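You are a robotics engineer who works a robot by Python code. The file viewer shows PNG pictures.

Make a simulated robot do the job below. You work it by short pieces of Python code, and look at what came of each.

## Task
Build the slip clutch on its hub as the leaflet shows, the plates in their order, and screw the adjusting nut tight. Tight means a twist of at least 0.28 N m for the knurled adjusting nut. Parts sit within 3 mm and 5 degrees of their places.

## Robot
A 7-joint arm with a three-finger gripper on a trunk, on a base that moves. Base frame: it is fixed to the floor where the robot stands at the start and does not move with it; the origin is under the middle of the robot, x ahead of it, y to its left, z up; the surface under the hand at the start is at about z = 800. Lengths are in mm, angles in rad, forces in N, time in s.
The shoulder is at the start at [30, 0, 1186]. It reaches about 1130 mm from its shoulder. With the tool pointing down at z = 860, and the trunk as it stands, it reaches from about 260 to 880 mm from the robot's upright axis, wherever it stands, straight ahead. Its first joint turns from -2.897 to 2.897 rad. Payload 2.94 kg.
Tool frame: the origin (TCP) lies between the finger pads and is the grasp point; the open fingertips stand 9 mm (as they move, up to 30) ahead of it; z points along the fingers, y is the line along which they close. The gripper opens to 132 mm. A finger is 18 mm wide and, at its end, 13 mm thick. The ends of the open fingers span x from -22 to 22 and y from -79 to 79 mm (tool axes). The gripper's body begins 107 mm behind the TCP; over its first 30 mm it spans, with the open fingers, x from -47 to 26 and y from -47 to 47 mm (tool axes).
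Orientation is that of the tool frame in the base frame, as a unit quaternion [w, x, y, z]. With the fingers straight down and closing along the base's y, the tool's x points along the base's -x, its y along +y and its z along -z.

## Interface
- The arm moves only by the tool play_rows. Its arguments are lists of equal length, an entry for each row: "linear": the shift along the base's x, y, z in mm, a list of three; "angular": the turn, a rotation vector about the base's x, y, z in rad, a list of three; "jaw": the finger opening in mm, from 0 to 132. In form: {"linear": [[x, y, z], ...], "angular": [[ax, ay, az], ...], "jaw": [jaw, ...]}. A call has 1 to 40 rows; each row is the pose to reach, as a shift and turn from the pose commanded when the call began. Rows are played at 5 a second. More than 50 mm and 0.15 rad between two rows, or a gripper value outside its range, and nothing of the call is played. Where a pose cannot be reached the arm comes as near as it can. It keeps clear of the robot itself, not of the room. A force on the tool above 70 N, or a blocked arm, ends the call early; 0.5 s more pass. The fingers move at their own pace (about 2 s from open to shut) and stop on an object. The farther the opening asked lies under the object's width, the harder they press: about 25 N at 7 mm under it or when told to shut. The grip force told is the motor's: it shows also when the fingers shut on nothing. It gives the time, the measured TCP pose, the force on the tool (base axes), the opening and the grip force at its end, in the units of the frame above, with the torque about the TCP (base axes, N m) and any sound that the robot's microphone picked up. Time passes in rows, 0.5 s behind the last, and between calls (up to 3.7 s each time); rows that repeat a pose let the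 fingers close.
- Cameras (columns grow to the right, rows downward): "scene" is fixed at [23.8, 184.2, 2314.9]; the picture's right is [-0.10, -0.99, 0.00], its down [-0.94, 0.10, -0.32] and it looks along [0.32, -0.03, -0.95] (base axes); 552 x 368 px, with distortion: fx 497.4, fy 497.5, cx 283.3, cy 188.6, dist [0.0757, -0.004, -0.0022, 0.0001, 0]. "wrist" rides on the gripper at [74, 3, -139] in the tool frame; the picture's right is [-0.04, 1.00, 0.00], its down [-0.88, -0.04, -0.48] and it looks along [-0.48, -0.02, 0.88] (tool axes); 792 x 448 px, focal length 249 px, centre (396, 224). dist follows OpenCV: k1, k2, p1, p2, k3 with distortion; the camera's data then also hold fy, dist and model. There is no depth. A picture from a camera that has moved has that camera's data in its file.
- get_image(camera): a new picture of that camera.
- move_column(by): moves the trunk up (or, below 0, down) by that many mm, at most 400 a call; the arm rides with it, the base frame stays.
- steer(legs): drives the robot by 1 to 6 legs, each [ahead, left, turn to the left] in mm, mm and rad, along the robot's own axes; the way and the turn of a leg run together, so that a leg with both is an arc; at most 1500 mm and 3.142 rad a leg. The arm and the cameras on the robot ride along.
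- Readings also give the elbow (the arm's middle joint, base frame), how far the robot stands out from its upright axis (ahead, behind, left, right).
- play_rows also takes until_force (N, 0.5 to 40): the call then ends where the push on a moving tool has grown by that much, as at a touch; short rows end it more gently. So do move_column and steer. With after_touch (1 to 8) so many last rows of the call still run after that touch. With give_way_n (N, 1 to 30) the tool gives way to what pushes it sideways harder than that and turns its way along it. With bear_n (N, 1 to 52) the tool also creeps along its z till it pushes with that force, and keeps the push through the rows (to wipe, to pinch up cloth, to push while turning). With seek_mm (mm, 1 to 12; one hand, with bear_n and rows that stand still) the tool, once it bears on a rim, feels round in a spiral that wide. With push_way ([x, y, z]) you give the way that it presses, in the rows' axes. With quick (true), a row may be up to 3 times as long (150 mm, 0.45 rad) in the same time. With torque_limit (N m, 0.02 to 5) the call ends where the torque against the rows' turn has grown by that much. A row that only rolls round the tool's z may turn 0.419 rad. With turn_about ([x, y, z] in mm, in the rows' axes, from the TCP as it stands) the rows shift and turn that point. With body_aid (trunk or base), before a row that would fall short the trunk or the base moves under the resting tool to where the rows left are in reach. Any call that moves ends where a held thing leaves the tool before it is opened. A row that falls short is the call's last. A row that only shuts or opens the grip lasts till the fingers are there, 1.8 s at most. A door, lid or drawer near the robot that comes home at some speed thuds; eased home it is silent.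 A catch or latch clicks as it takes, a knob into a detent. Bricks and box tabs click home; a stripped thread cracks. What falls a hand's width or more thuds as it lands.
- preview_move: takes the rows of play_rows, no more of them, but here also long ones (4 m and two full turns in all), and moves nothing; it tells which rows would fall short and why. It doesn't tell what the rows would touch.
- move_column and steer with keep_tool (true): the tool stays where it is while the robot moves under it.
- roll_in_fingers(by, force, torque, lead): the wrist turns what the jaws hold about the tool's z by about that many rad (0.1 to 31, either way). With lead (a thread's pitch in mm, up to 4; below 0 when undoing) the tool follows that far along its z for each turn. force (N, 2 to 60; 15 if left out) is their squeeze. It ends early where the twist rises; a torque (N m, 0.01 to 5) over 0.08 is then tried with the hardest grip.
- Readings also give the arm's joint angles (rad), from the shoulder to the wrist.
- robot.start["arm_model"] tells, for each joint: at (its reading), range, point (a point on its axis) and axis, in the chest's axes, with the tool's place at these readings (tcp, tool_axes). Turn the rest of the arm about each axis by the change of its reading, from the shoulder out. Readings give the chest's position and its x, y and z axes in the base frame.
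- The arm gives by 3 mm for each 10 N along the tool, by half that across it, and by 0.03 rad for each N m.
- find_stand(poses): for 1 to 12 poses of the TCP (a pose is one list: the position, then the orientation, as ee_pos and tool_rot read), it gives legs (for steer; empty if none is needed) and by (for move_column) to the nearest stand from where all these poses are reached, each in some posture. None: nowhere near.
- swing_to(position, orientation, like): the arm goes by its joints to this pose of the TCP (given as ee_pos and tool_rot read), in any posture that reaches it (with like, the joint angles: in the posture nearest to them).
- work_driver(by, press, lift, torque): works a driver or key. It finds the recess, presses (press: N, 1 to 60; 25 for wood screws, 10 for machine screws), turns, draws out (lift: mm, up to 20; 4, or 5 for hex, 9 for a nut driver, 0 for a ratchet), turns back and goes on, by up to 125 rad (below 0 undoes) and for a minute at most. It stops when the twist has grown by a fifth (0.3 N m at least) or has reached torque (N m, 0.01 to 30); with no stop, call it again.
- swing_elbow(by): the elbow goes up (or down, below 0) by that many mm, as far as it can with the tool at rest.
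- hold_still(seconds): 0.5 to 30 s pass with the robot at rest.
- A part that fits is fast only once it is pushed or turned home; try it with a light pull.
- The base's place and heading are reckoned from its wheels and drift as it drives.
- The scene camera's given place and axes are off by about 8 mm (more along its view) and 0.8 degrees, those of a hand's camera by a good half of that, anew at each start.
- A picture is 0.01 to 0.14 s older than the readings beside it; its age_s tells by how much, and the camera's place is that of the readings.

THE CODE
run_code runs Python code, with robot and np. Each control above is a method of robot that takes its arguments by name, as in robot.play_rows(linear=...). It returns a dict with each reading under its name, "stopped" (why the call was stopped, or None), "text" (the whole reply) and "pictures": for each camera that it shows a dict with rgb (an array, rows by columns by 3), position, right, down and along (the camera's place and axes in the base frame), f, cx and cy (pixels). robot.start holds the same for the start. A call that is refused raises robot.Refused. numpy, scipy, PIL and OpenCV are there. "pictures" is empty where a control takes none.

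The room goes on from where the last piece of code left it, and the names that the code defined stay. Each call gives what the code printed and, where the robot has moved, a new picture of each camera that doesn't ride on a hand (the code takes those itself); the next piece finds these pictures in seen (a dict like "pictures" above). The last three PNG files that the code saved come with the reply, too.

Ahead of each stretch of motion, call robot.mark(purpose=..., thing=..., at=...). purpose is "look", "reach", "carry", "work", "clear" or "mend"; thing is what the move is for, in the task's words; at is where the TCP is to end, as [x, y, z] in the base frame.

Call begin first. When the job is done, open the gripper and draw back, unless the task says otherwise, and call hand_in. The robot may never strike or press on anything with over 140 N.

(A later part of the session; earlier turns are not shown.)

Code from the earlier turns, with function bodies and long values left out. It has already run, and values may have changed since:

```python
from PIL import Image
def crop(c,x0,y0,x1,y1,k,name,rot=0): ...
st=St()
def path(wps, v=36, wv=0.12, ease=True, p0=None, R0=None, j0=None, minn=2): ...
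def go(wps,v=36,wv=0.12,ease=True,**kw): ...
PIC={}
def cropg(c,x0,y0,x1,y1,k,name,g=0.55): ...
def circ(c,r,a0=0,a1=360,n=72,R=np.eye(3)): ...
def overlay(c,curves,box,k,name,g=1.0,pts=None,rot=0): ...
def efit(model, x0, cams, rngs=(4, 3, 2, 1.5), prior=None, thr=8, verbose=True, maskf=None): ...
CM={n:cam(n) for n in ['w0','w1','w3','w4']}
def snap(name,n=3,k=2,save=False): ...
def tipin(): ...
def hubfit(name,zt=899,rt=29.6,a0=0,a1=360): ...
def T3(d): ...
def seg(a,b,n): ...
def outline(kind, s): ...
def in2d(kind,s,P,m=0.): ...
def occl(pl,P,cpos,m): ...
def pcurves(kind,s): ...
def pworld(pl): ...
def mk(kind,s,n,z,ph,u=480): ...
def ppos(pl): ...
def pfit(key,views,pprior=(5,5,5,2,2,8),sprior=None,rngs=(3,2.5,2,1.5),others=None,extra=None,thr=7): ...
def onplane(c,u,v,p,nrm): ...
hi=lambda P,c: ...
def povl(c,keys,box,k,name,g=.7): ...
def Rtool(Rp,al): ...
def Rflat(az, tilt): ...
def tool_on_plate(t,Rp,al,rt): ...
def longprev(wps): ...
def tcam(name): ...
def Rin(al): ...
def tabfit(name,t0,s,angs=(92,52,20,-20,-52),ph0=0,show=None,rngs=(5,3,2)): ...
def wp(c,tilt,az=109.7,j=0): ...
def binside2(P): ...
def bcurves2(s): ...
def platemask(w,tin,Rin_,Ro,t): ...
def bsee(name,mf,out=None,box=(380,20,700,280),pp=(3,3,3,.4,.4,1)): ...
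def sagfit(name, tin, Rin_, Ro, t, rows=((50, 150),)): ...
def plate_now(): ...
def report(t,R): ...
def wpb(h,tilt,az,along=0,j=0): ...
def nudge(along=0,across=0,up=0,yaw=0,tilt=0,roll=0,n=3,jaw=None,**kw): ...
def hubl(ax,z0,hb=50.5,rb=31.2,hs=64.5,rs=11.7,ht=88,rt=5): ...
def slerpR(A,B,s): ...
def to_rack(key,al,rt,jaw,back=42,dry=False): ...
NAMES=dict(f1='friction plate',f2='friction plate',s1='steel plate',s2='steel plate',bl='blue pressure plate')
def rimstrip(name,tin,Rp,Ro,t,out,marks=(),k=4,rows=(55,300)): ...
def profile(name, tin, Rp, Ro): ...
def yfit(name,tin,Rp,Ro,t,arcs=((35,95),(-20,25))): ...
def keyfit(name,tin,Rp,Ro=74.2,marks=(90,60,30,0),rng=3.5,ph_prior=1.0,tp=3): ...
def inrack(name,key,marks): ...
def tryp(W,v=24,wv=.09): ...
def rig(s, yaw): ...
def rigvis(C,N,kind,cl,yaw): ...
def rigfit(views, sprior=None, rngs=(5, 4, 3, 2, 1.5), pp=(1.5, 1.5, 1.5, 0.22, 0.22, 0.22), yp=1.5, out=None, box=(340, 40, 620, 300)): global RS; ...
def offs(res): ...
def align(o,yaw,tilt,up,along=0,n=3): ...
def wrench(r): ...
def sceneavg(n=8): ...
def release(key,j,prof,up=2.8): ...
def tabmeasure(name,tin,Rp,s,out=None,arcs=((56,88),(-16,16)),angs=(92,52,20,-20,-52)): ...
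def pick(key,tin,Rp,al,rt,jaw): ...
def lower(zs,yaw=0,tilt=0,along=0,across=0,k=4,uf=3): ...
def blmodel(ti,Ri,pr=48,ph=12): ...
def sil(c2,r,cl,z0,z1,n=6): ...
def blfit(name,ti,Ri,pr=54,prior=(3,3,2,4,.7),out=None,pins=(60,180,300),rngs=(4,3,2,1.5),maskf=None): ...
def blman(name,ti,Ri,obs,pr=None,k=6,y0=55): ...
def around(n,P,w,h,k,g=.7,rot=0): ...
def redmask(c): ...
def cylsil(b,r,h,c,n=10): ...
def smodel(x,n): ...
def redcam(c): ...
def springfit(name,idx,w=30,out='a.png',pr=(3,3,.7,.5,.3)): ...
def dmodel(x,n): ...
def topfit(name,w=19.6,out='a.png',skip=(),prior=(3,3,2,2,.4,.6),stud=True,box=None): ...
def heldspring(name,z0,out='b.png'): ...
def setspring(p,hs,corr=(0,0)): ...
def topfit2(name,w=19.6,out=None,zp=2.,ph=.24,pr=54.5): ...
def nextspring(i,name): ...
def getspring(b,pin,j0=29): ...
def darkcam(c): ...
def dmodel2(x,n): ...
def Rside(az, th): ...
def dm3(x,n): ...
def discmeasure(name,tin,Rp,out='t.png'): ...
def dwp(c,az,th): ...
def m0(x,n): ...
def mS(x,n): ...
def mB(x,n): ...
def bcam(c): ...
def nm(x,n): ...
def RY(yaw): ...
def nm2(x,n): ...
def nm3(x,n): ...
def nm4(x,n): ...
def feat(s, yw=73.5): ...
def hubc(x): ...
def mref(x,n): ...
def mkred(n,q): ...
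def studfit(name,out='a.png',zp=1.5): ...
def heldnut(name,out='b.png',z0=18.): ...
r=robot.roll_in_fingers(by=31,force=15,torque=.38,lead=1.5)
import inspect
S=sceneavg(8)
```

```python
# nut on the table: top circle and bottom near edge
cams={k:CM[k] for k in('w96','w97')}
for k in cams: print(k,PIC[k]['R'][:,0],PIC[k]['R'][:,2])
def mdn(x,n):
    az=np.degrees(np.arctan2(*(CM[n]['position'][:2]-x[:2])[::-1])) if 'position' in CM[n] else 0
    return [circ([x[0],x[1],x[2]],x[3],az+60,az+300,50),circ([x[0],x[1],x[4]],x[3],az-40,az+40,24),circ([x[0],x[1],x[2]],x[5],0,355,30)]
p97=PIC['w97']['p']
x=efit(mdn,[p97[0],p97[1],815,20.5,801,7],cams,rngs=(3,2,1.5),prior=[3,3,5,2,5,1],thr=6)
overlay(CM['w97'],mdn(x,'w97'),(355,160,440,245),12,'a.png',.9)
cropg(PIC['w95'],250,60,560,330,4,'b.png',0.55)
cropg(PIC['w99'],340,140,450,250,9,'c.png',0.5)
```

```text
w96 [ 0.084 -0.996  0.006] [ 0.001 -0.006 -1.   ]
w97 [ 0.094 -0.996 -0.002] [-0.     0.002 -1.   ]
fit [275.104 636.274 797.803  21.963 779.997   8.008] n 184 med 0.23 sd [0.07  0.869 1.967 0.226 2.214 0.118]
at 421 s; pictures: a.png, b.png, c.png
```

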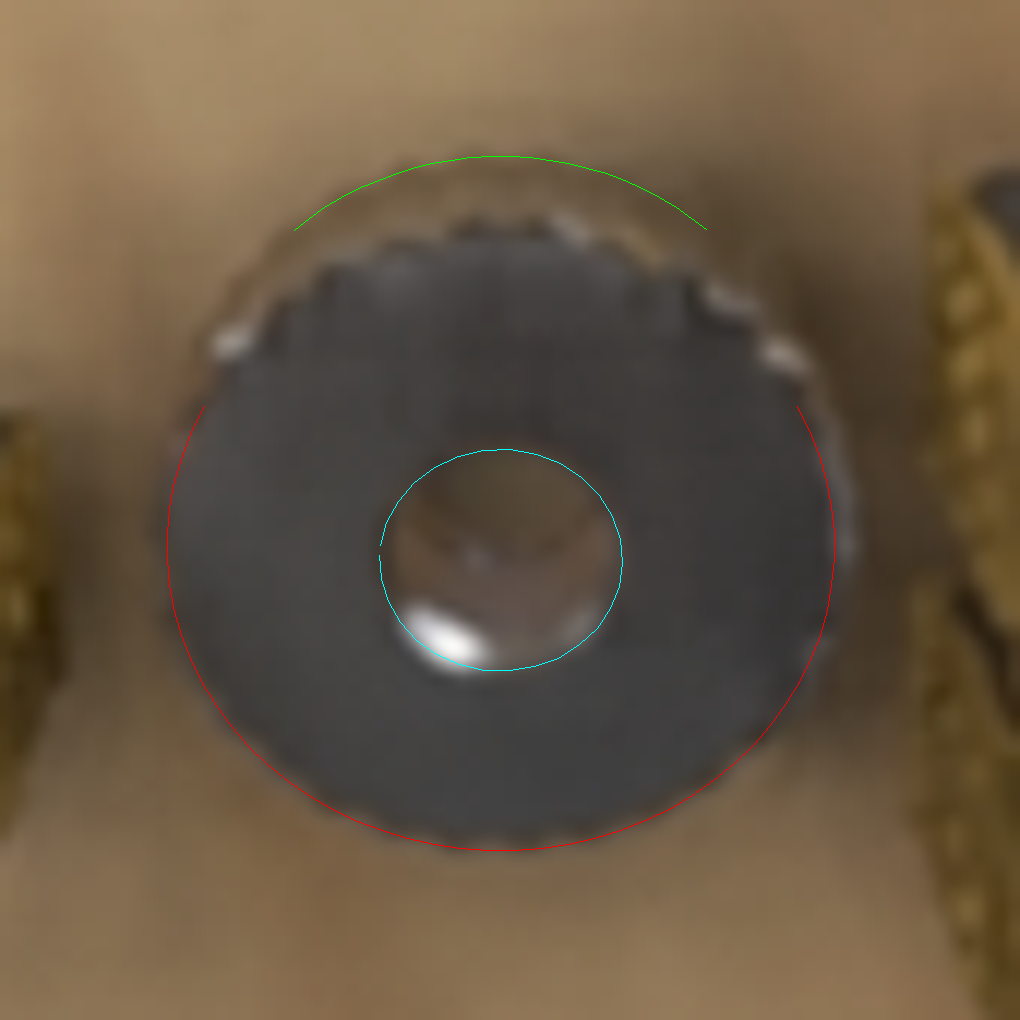

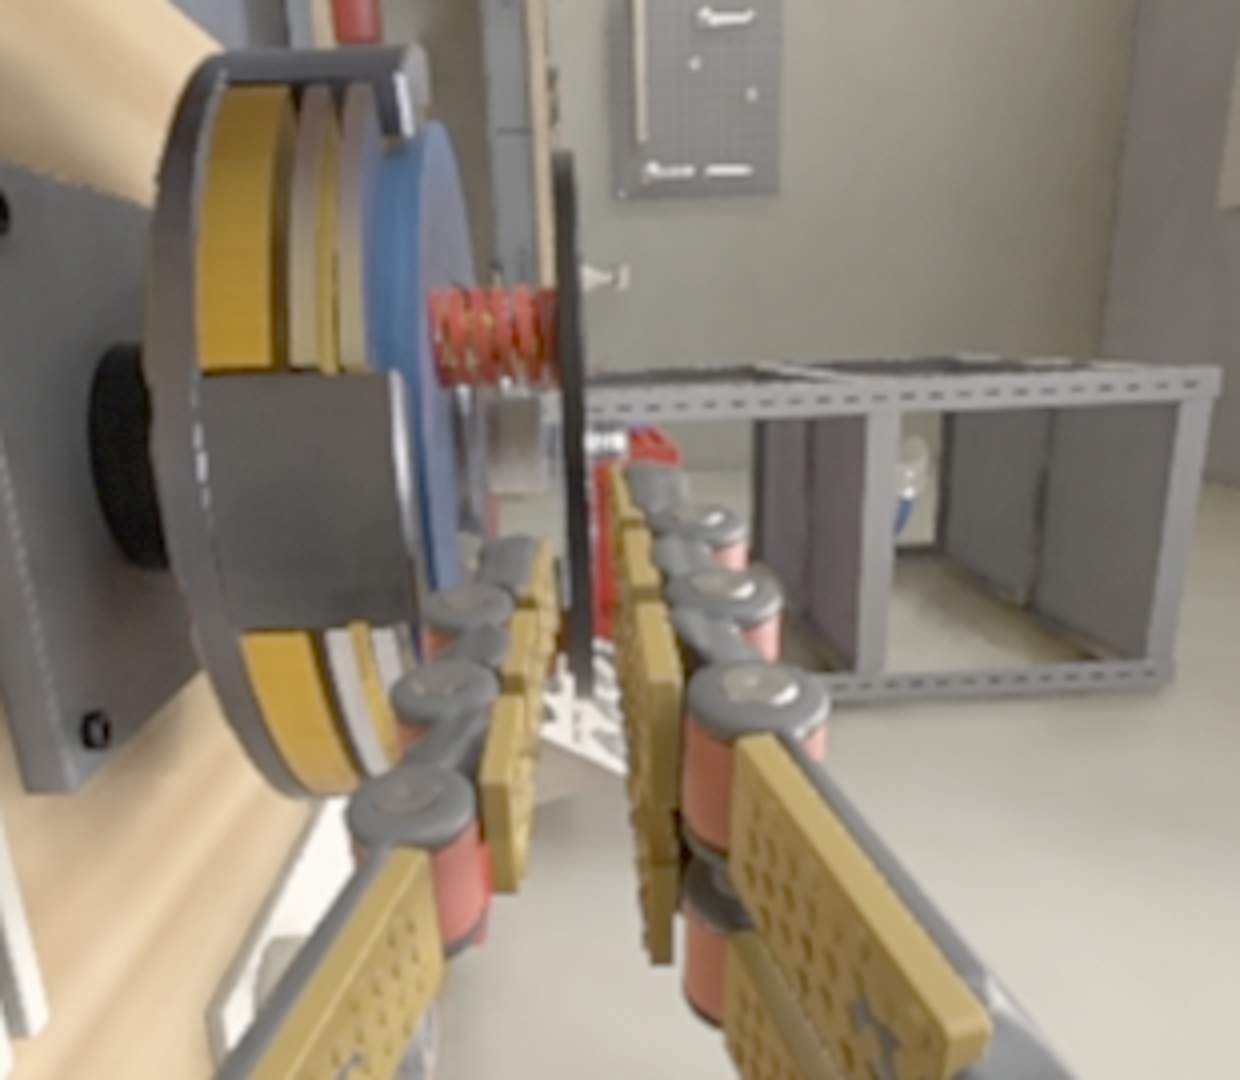

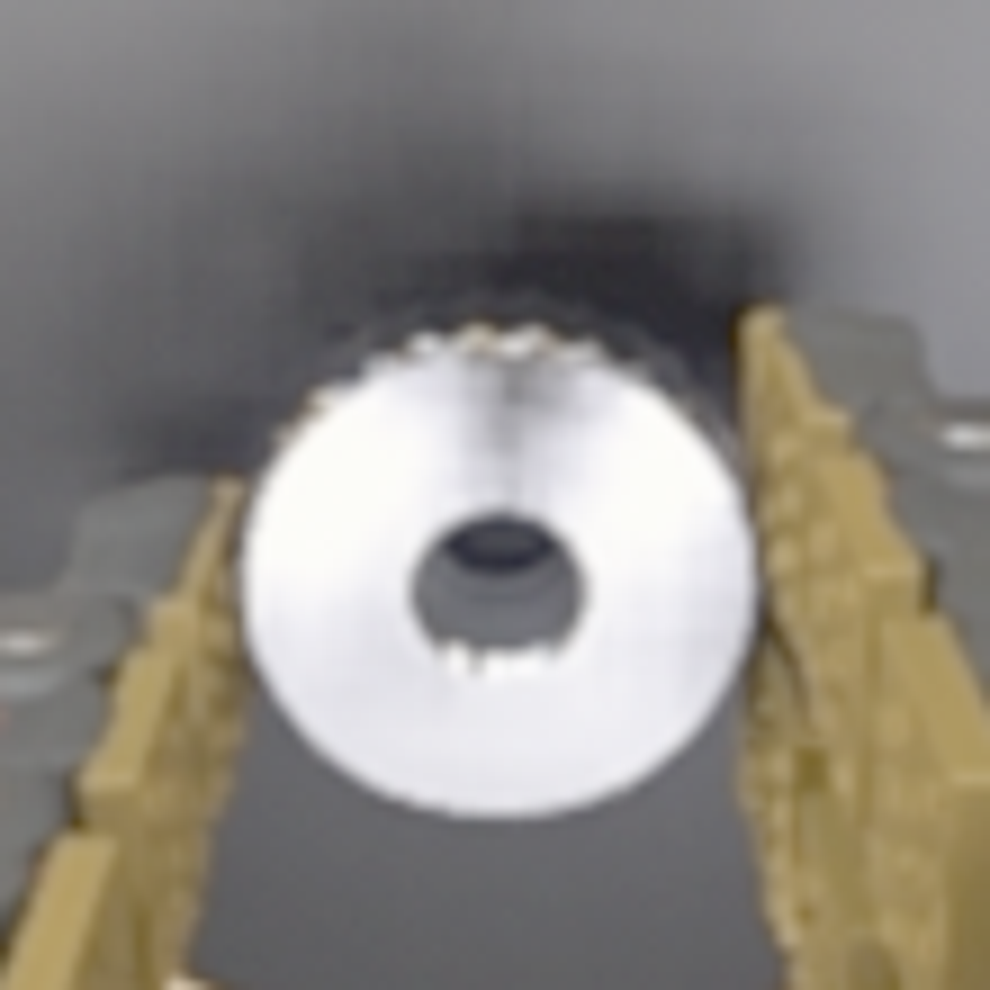

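```python
k='w99';c=tcam(k)
def md(x,n): return [circ(x[:3],20.3,30,330,60),circ(x[:3],x[3],-110,110,30),circ(x[:3]+[0,0,x[4]],x[5],140,220,14)]
x=efit(md,[.6,-.2,19.2,7,16,7],{k:c},rngs=(2,1.5,1.5),prior=[3,3,3,1,4,.3],thr=6)
overlay(c,md(x,0),(360,165,432,240),12,'a.png',.6)
k='w106';c=tcam(k)
def md2(x,n): return [circ(x[:3],20.3,30,330,60),circ(x[:3],x[3],50,120,12),circ(x[:3],x[3],240,310,12),circ(x[:3]+[0,0,x[4]],x[5],70,290,24)]
x2=efit(md2,[-3.1,-.1,21.8,7,5,5],{k:c},rngs=(2,1.5,1.5),prior=[3,3,3,1,4,1],thr=6)
overlay(c,md2(x2,0),(360,165,432,240),12,'b.png',1)
c=CM['w95']
T=np.array([456.9,105.3,0])
overlay(c,[circ(T+[0,0,936.3],5),circ(T+[0,0,925.5],5),circ(T+[0,0,925.5],67.4,0,360,200),circ(T+[0,0,919.5],67.4,0,360,200)],(365,85,430,245),7,'c.png',.7)
```

```text
fit [ 0.654 -0.187 19.228  7.044 19.195  6.895] n 109 med 0.07 sd [0.153 0.036 0.291 0.054 0.862 0.347]
fit [-3.14  -0.135 21.801  6.999  5.907  5.153] n 112 med 0.08 sd [0.165 0.033 0.305 0.058 0.34  0.098]
at 421 s; pictures: a.png, b.png, c.png
```

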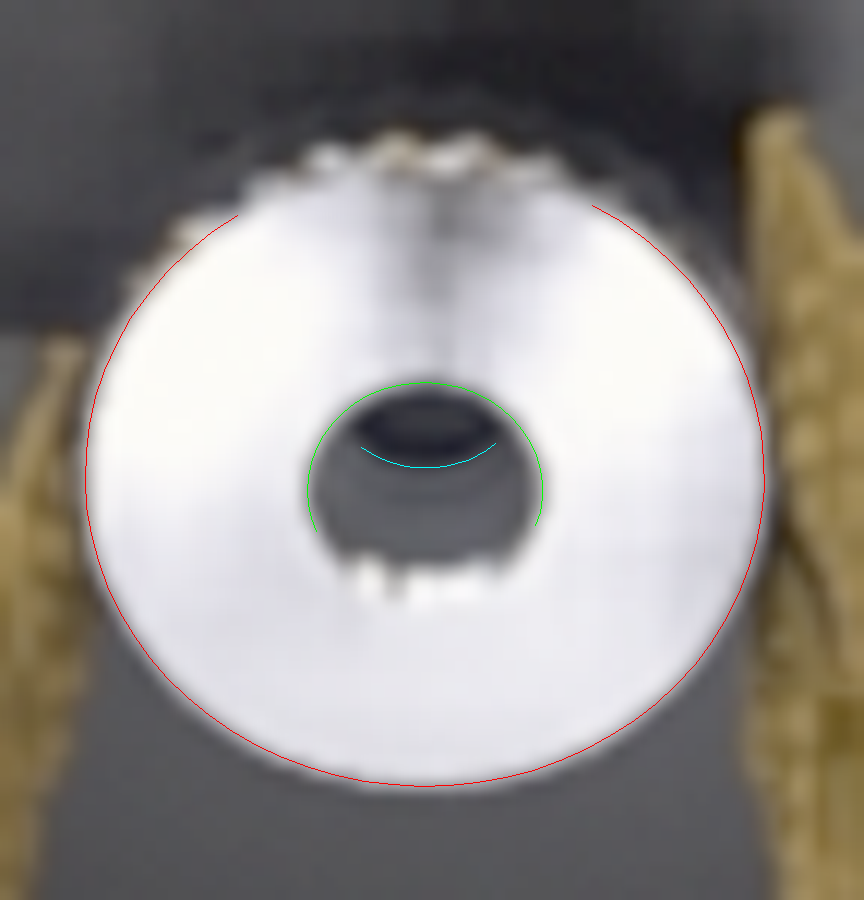

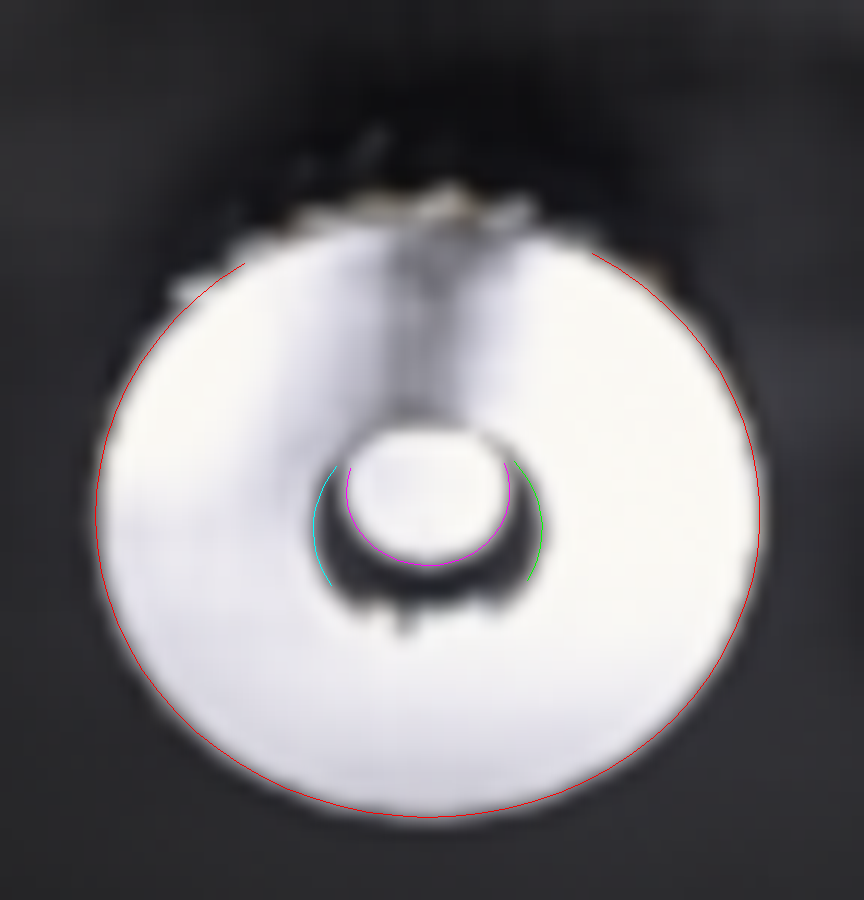

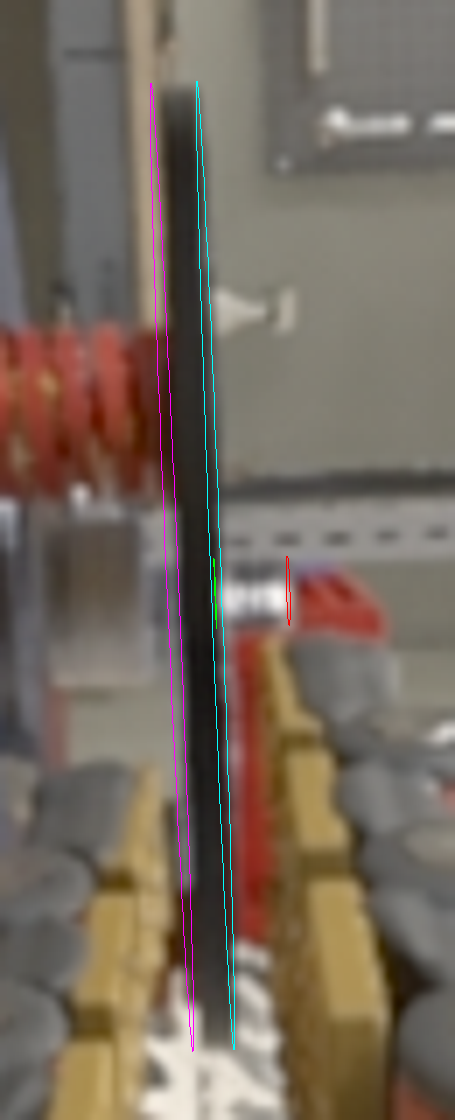

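```python
p0=st.p.copy(); R0=st.R.copy()
pe=p0+np.array([-110,-42,110.])
robot.mark(purpose='clear', thing=NAMES['nut'], at=[float(v) for v in pe])
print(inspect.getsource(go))
wps=[(p0+[0,0,35],R0,70.),(p0+[-30,-11,75],R0,85.),(pe,R0,100.)]
r=go(wps,v=120)
print(r['text'])
snap('w107',n=8,save=True)
S=sceneavg(8)
crop(S,262,168,322,238,14,'s.png')
```

```text
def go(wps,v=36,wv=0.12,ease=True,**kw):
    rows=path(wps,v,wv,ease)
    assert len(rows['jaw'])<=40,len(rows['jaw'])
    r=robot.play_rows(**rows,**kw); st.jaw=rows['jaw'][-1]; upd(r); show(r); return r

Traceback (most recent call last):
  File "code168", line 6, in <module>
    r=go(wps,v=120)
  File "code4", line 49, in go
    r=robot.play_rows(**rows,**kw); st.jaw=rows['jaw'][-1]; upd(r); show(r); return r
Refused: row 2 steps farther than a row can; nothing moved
at 421 s; pictures: scene
```

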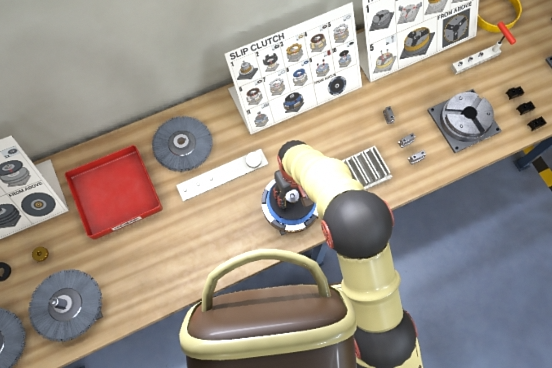

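```python
pe=p0+np.array([-70,-27,115.])
wps=[(p0+[0,0,35],R0,70.),(p0+[-22,-8,78],R0,85.),(pe,R0,100.)]
rows=path(wps,24,.12,True)
pv=robot.preview_move(**rows); print(pv['text'])
robot.mark(purpose='clear', thing=NAMES['nut'], at=[float(v) for v in pe])
r=go(wps,v=24)
print(r['text'])
snap('w107',n=8,save=True)
S=sceneavg(8)
crop(S,258,168,328,240,14,'s.png')
```

```text
every row is in reach
t 424.0 stop None p [384.5, 77.8, 1078.8] q [-0.001, -0.183, 0.983, 0.004] F [-0.4, 0.1, -0.3] T [-0.03, 0.02, 0.02] w 99.8 0.1 J [-0.209, -0.29, 0.539, 2.079, 0.01, 0.812, -0.168]
    {"joints allow a turn about the tool's z of": [3.142, -2.793]}
clock: 424.0
ee_pos: [384.5, 77.8, 1078.8]
tool_rot: [-0.001, -0.183, 0.983, 0.004]
contact_force: [-0.4, 0.1, -0.3]
wrist_torque: [-0.03, 0.02, 0.02]
gripper_width: 99.8
grip_force: 0.1
joint angles: [-0.209, -0.29, 0.539, 2.079, 0.01, 0.812, -0.168]
elbow: [60.8, 7.2, 1606.1]
joints allow a turn about the tool's z of: [3.142, -2.793]
trunk travel left (down, up): [-247.0, 293.0]
robot x, y, heading: [2.3, -0.6, -0.002]
stands out: [444.0, 270.0, 273.0, 270.0]
chest position: [3.0, 2.3, 1182.7]
chest axes: [[1.0, 0.0, -0.0023], [0.0, 1.0, -0.0013], [0.0023, 0.0013, 1.0]]
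w107 tcp [ 384.965   78.96  1079.759] x [-0.933 -0.36   0.   ] y [-0.36   0.933  0.007] z [-0.003  0.006 -1.   ]
at 424 s; pictures: scene, w107.png, s.png
```

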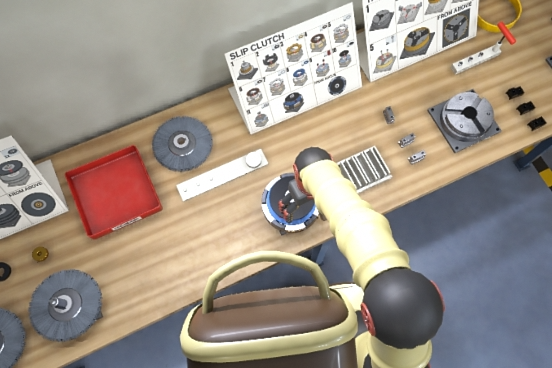

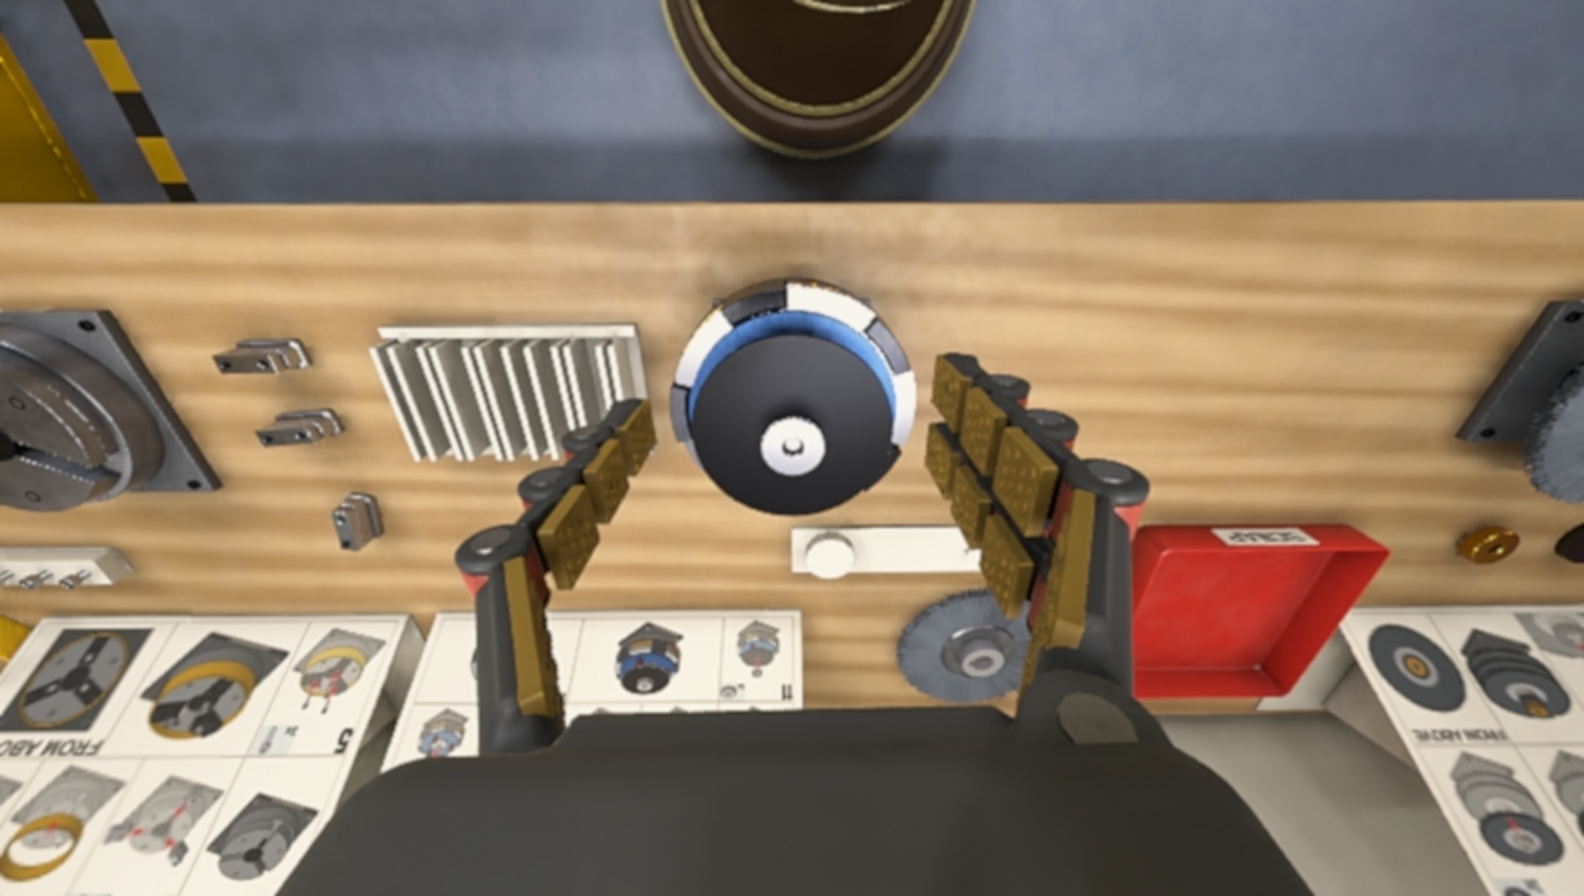

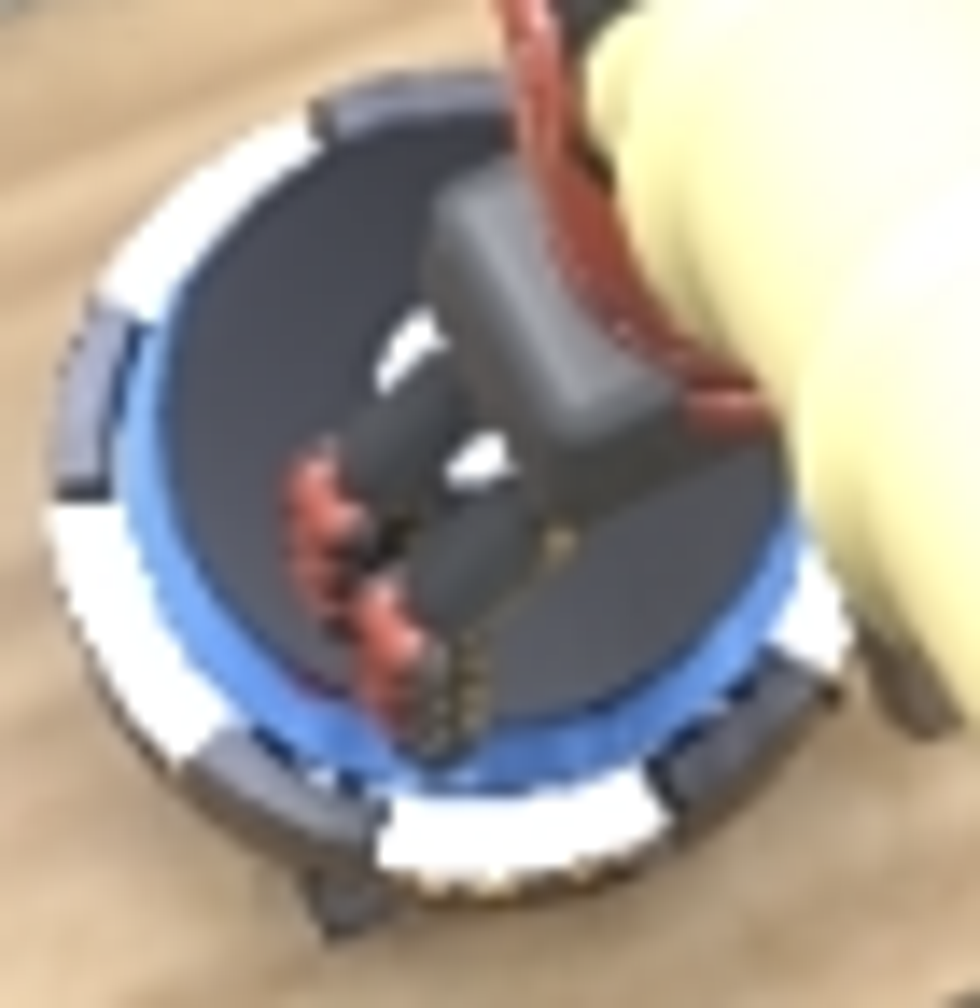

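```python
studfit('w107',out=None)
cropg(PIC['w107'],320,130,475,270,7,'a.png',0.7)
A=robot.start['pictures']['scene']['rgb'];B=S['rgb']
Image.fromarray(np.vstack([A,B]).astype(np.uint8)).resize((1104,1472),Image.BICUBIC).save('b.png')
```

```text
fit [-0.328  1.256 -0.627] n 86 med 0.32 sd [0.25  0.117 1.12 ]
fit [ 0.436  0.755 67.368] n 53 med 0.16 sd [0.133 0.265 0.102]
stud top [456.872 105.856 935.373] in tool [-76.811  -1.738 144.354] disc off centre [ 0.764 -0.5  ]
at 424 s; pictures: a.png, b.png
```

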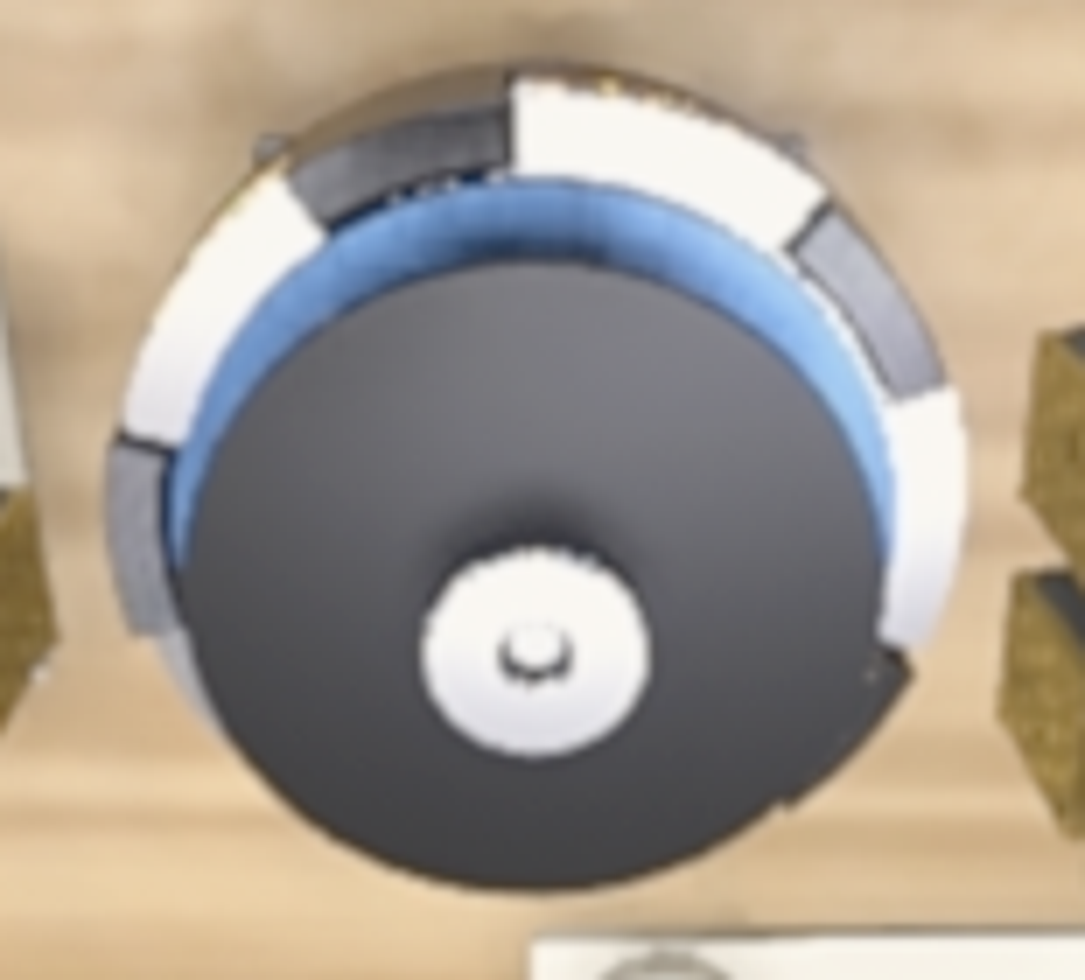

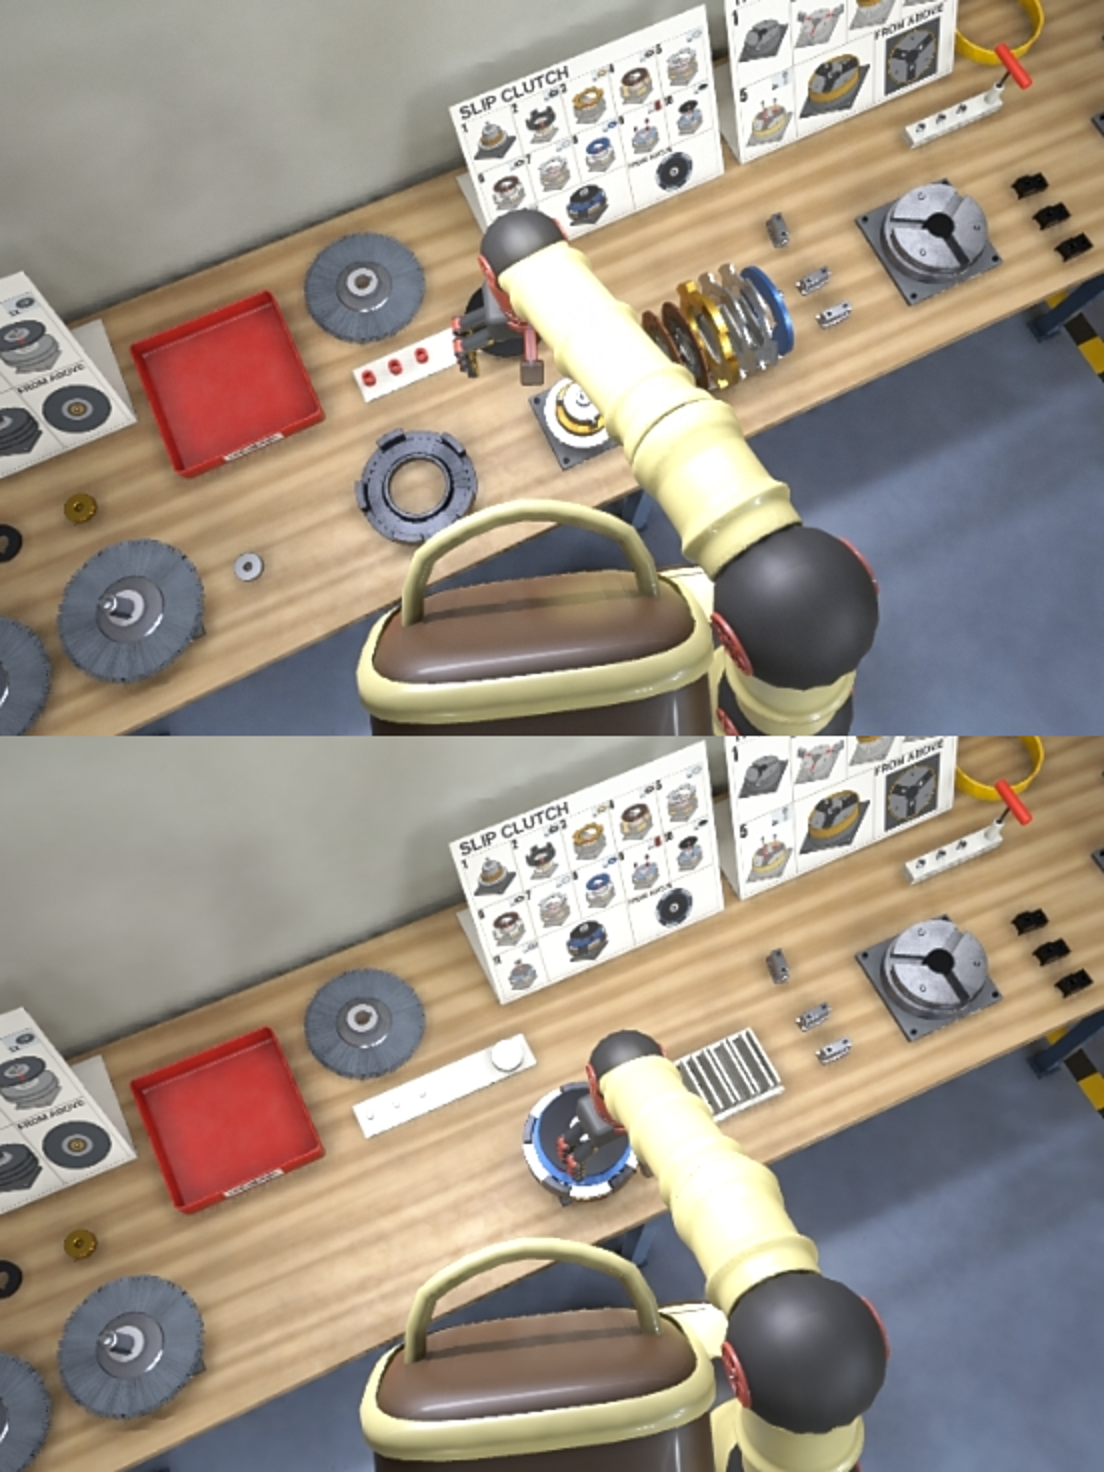

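Request:
hand_in()

```text
Handed in.
```

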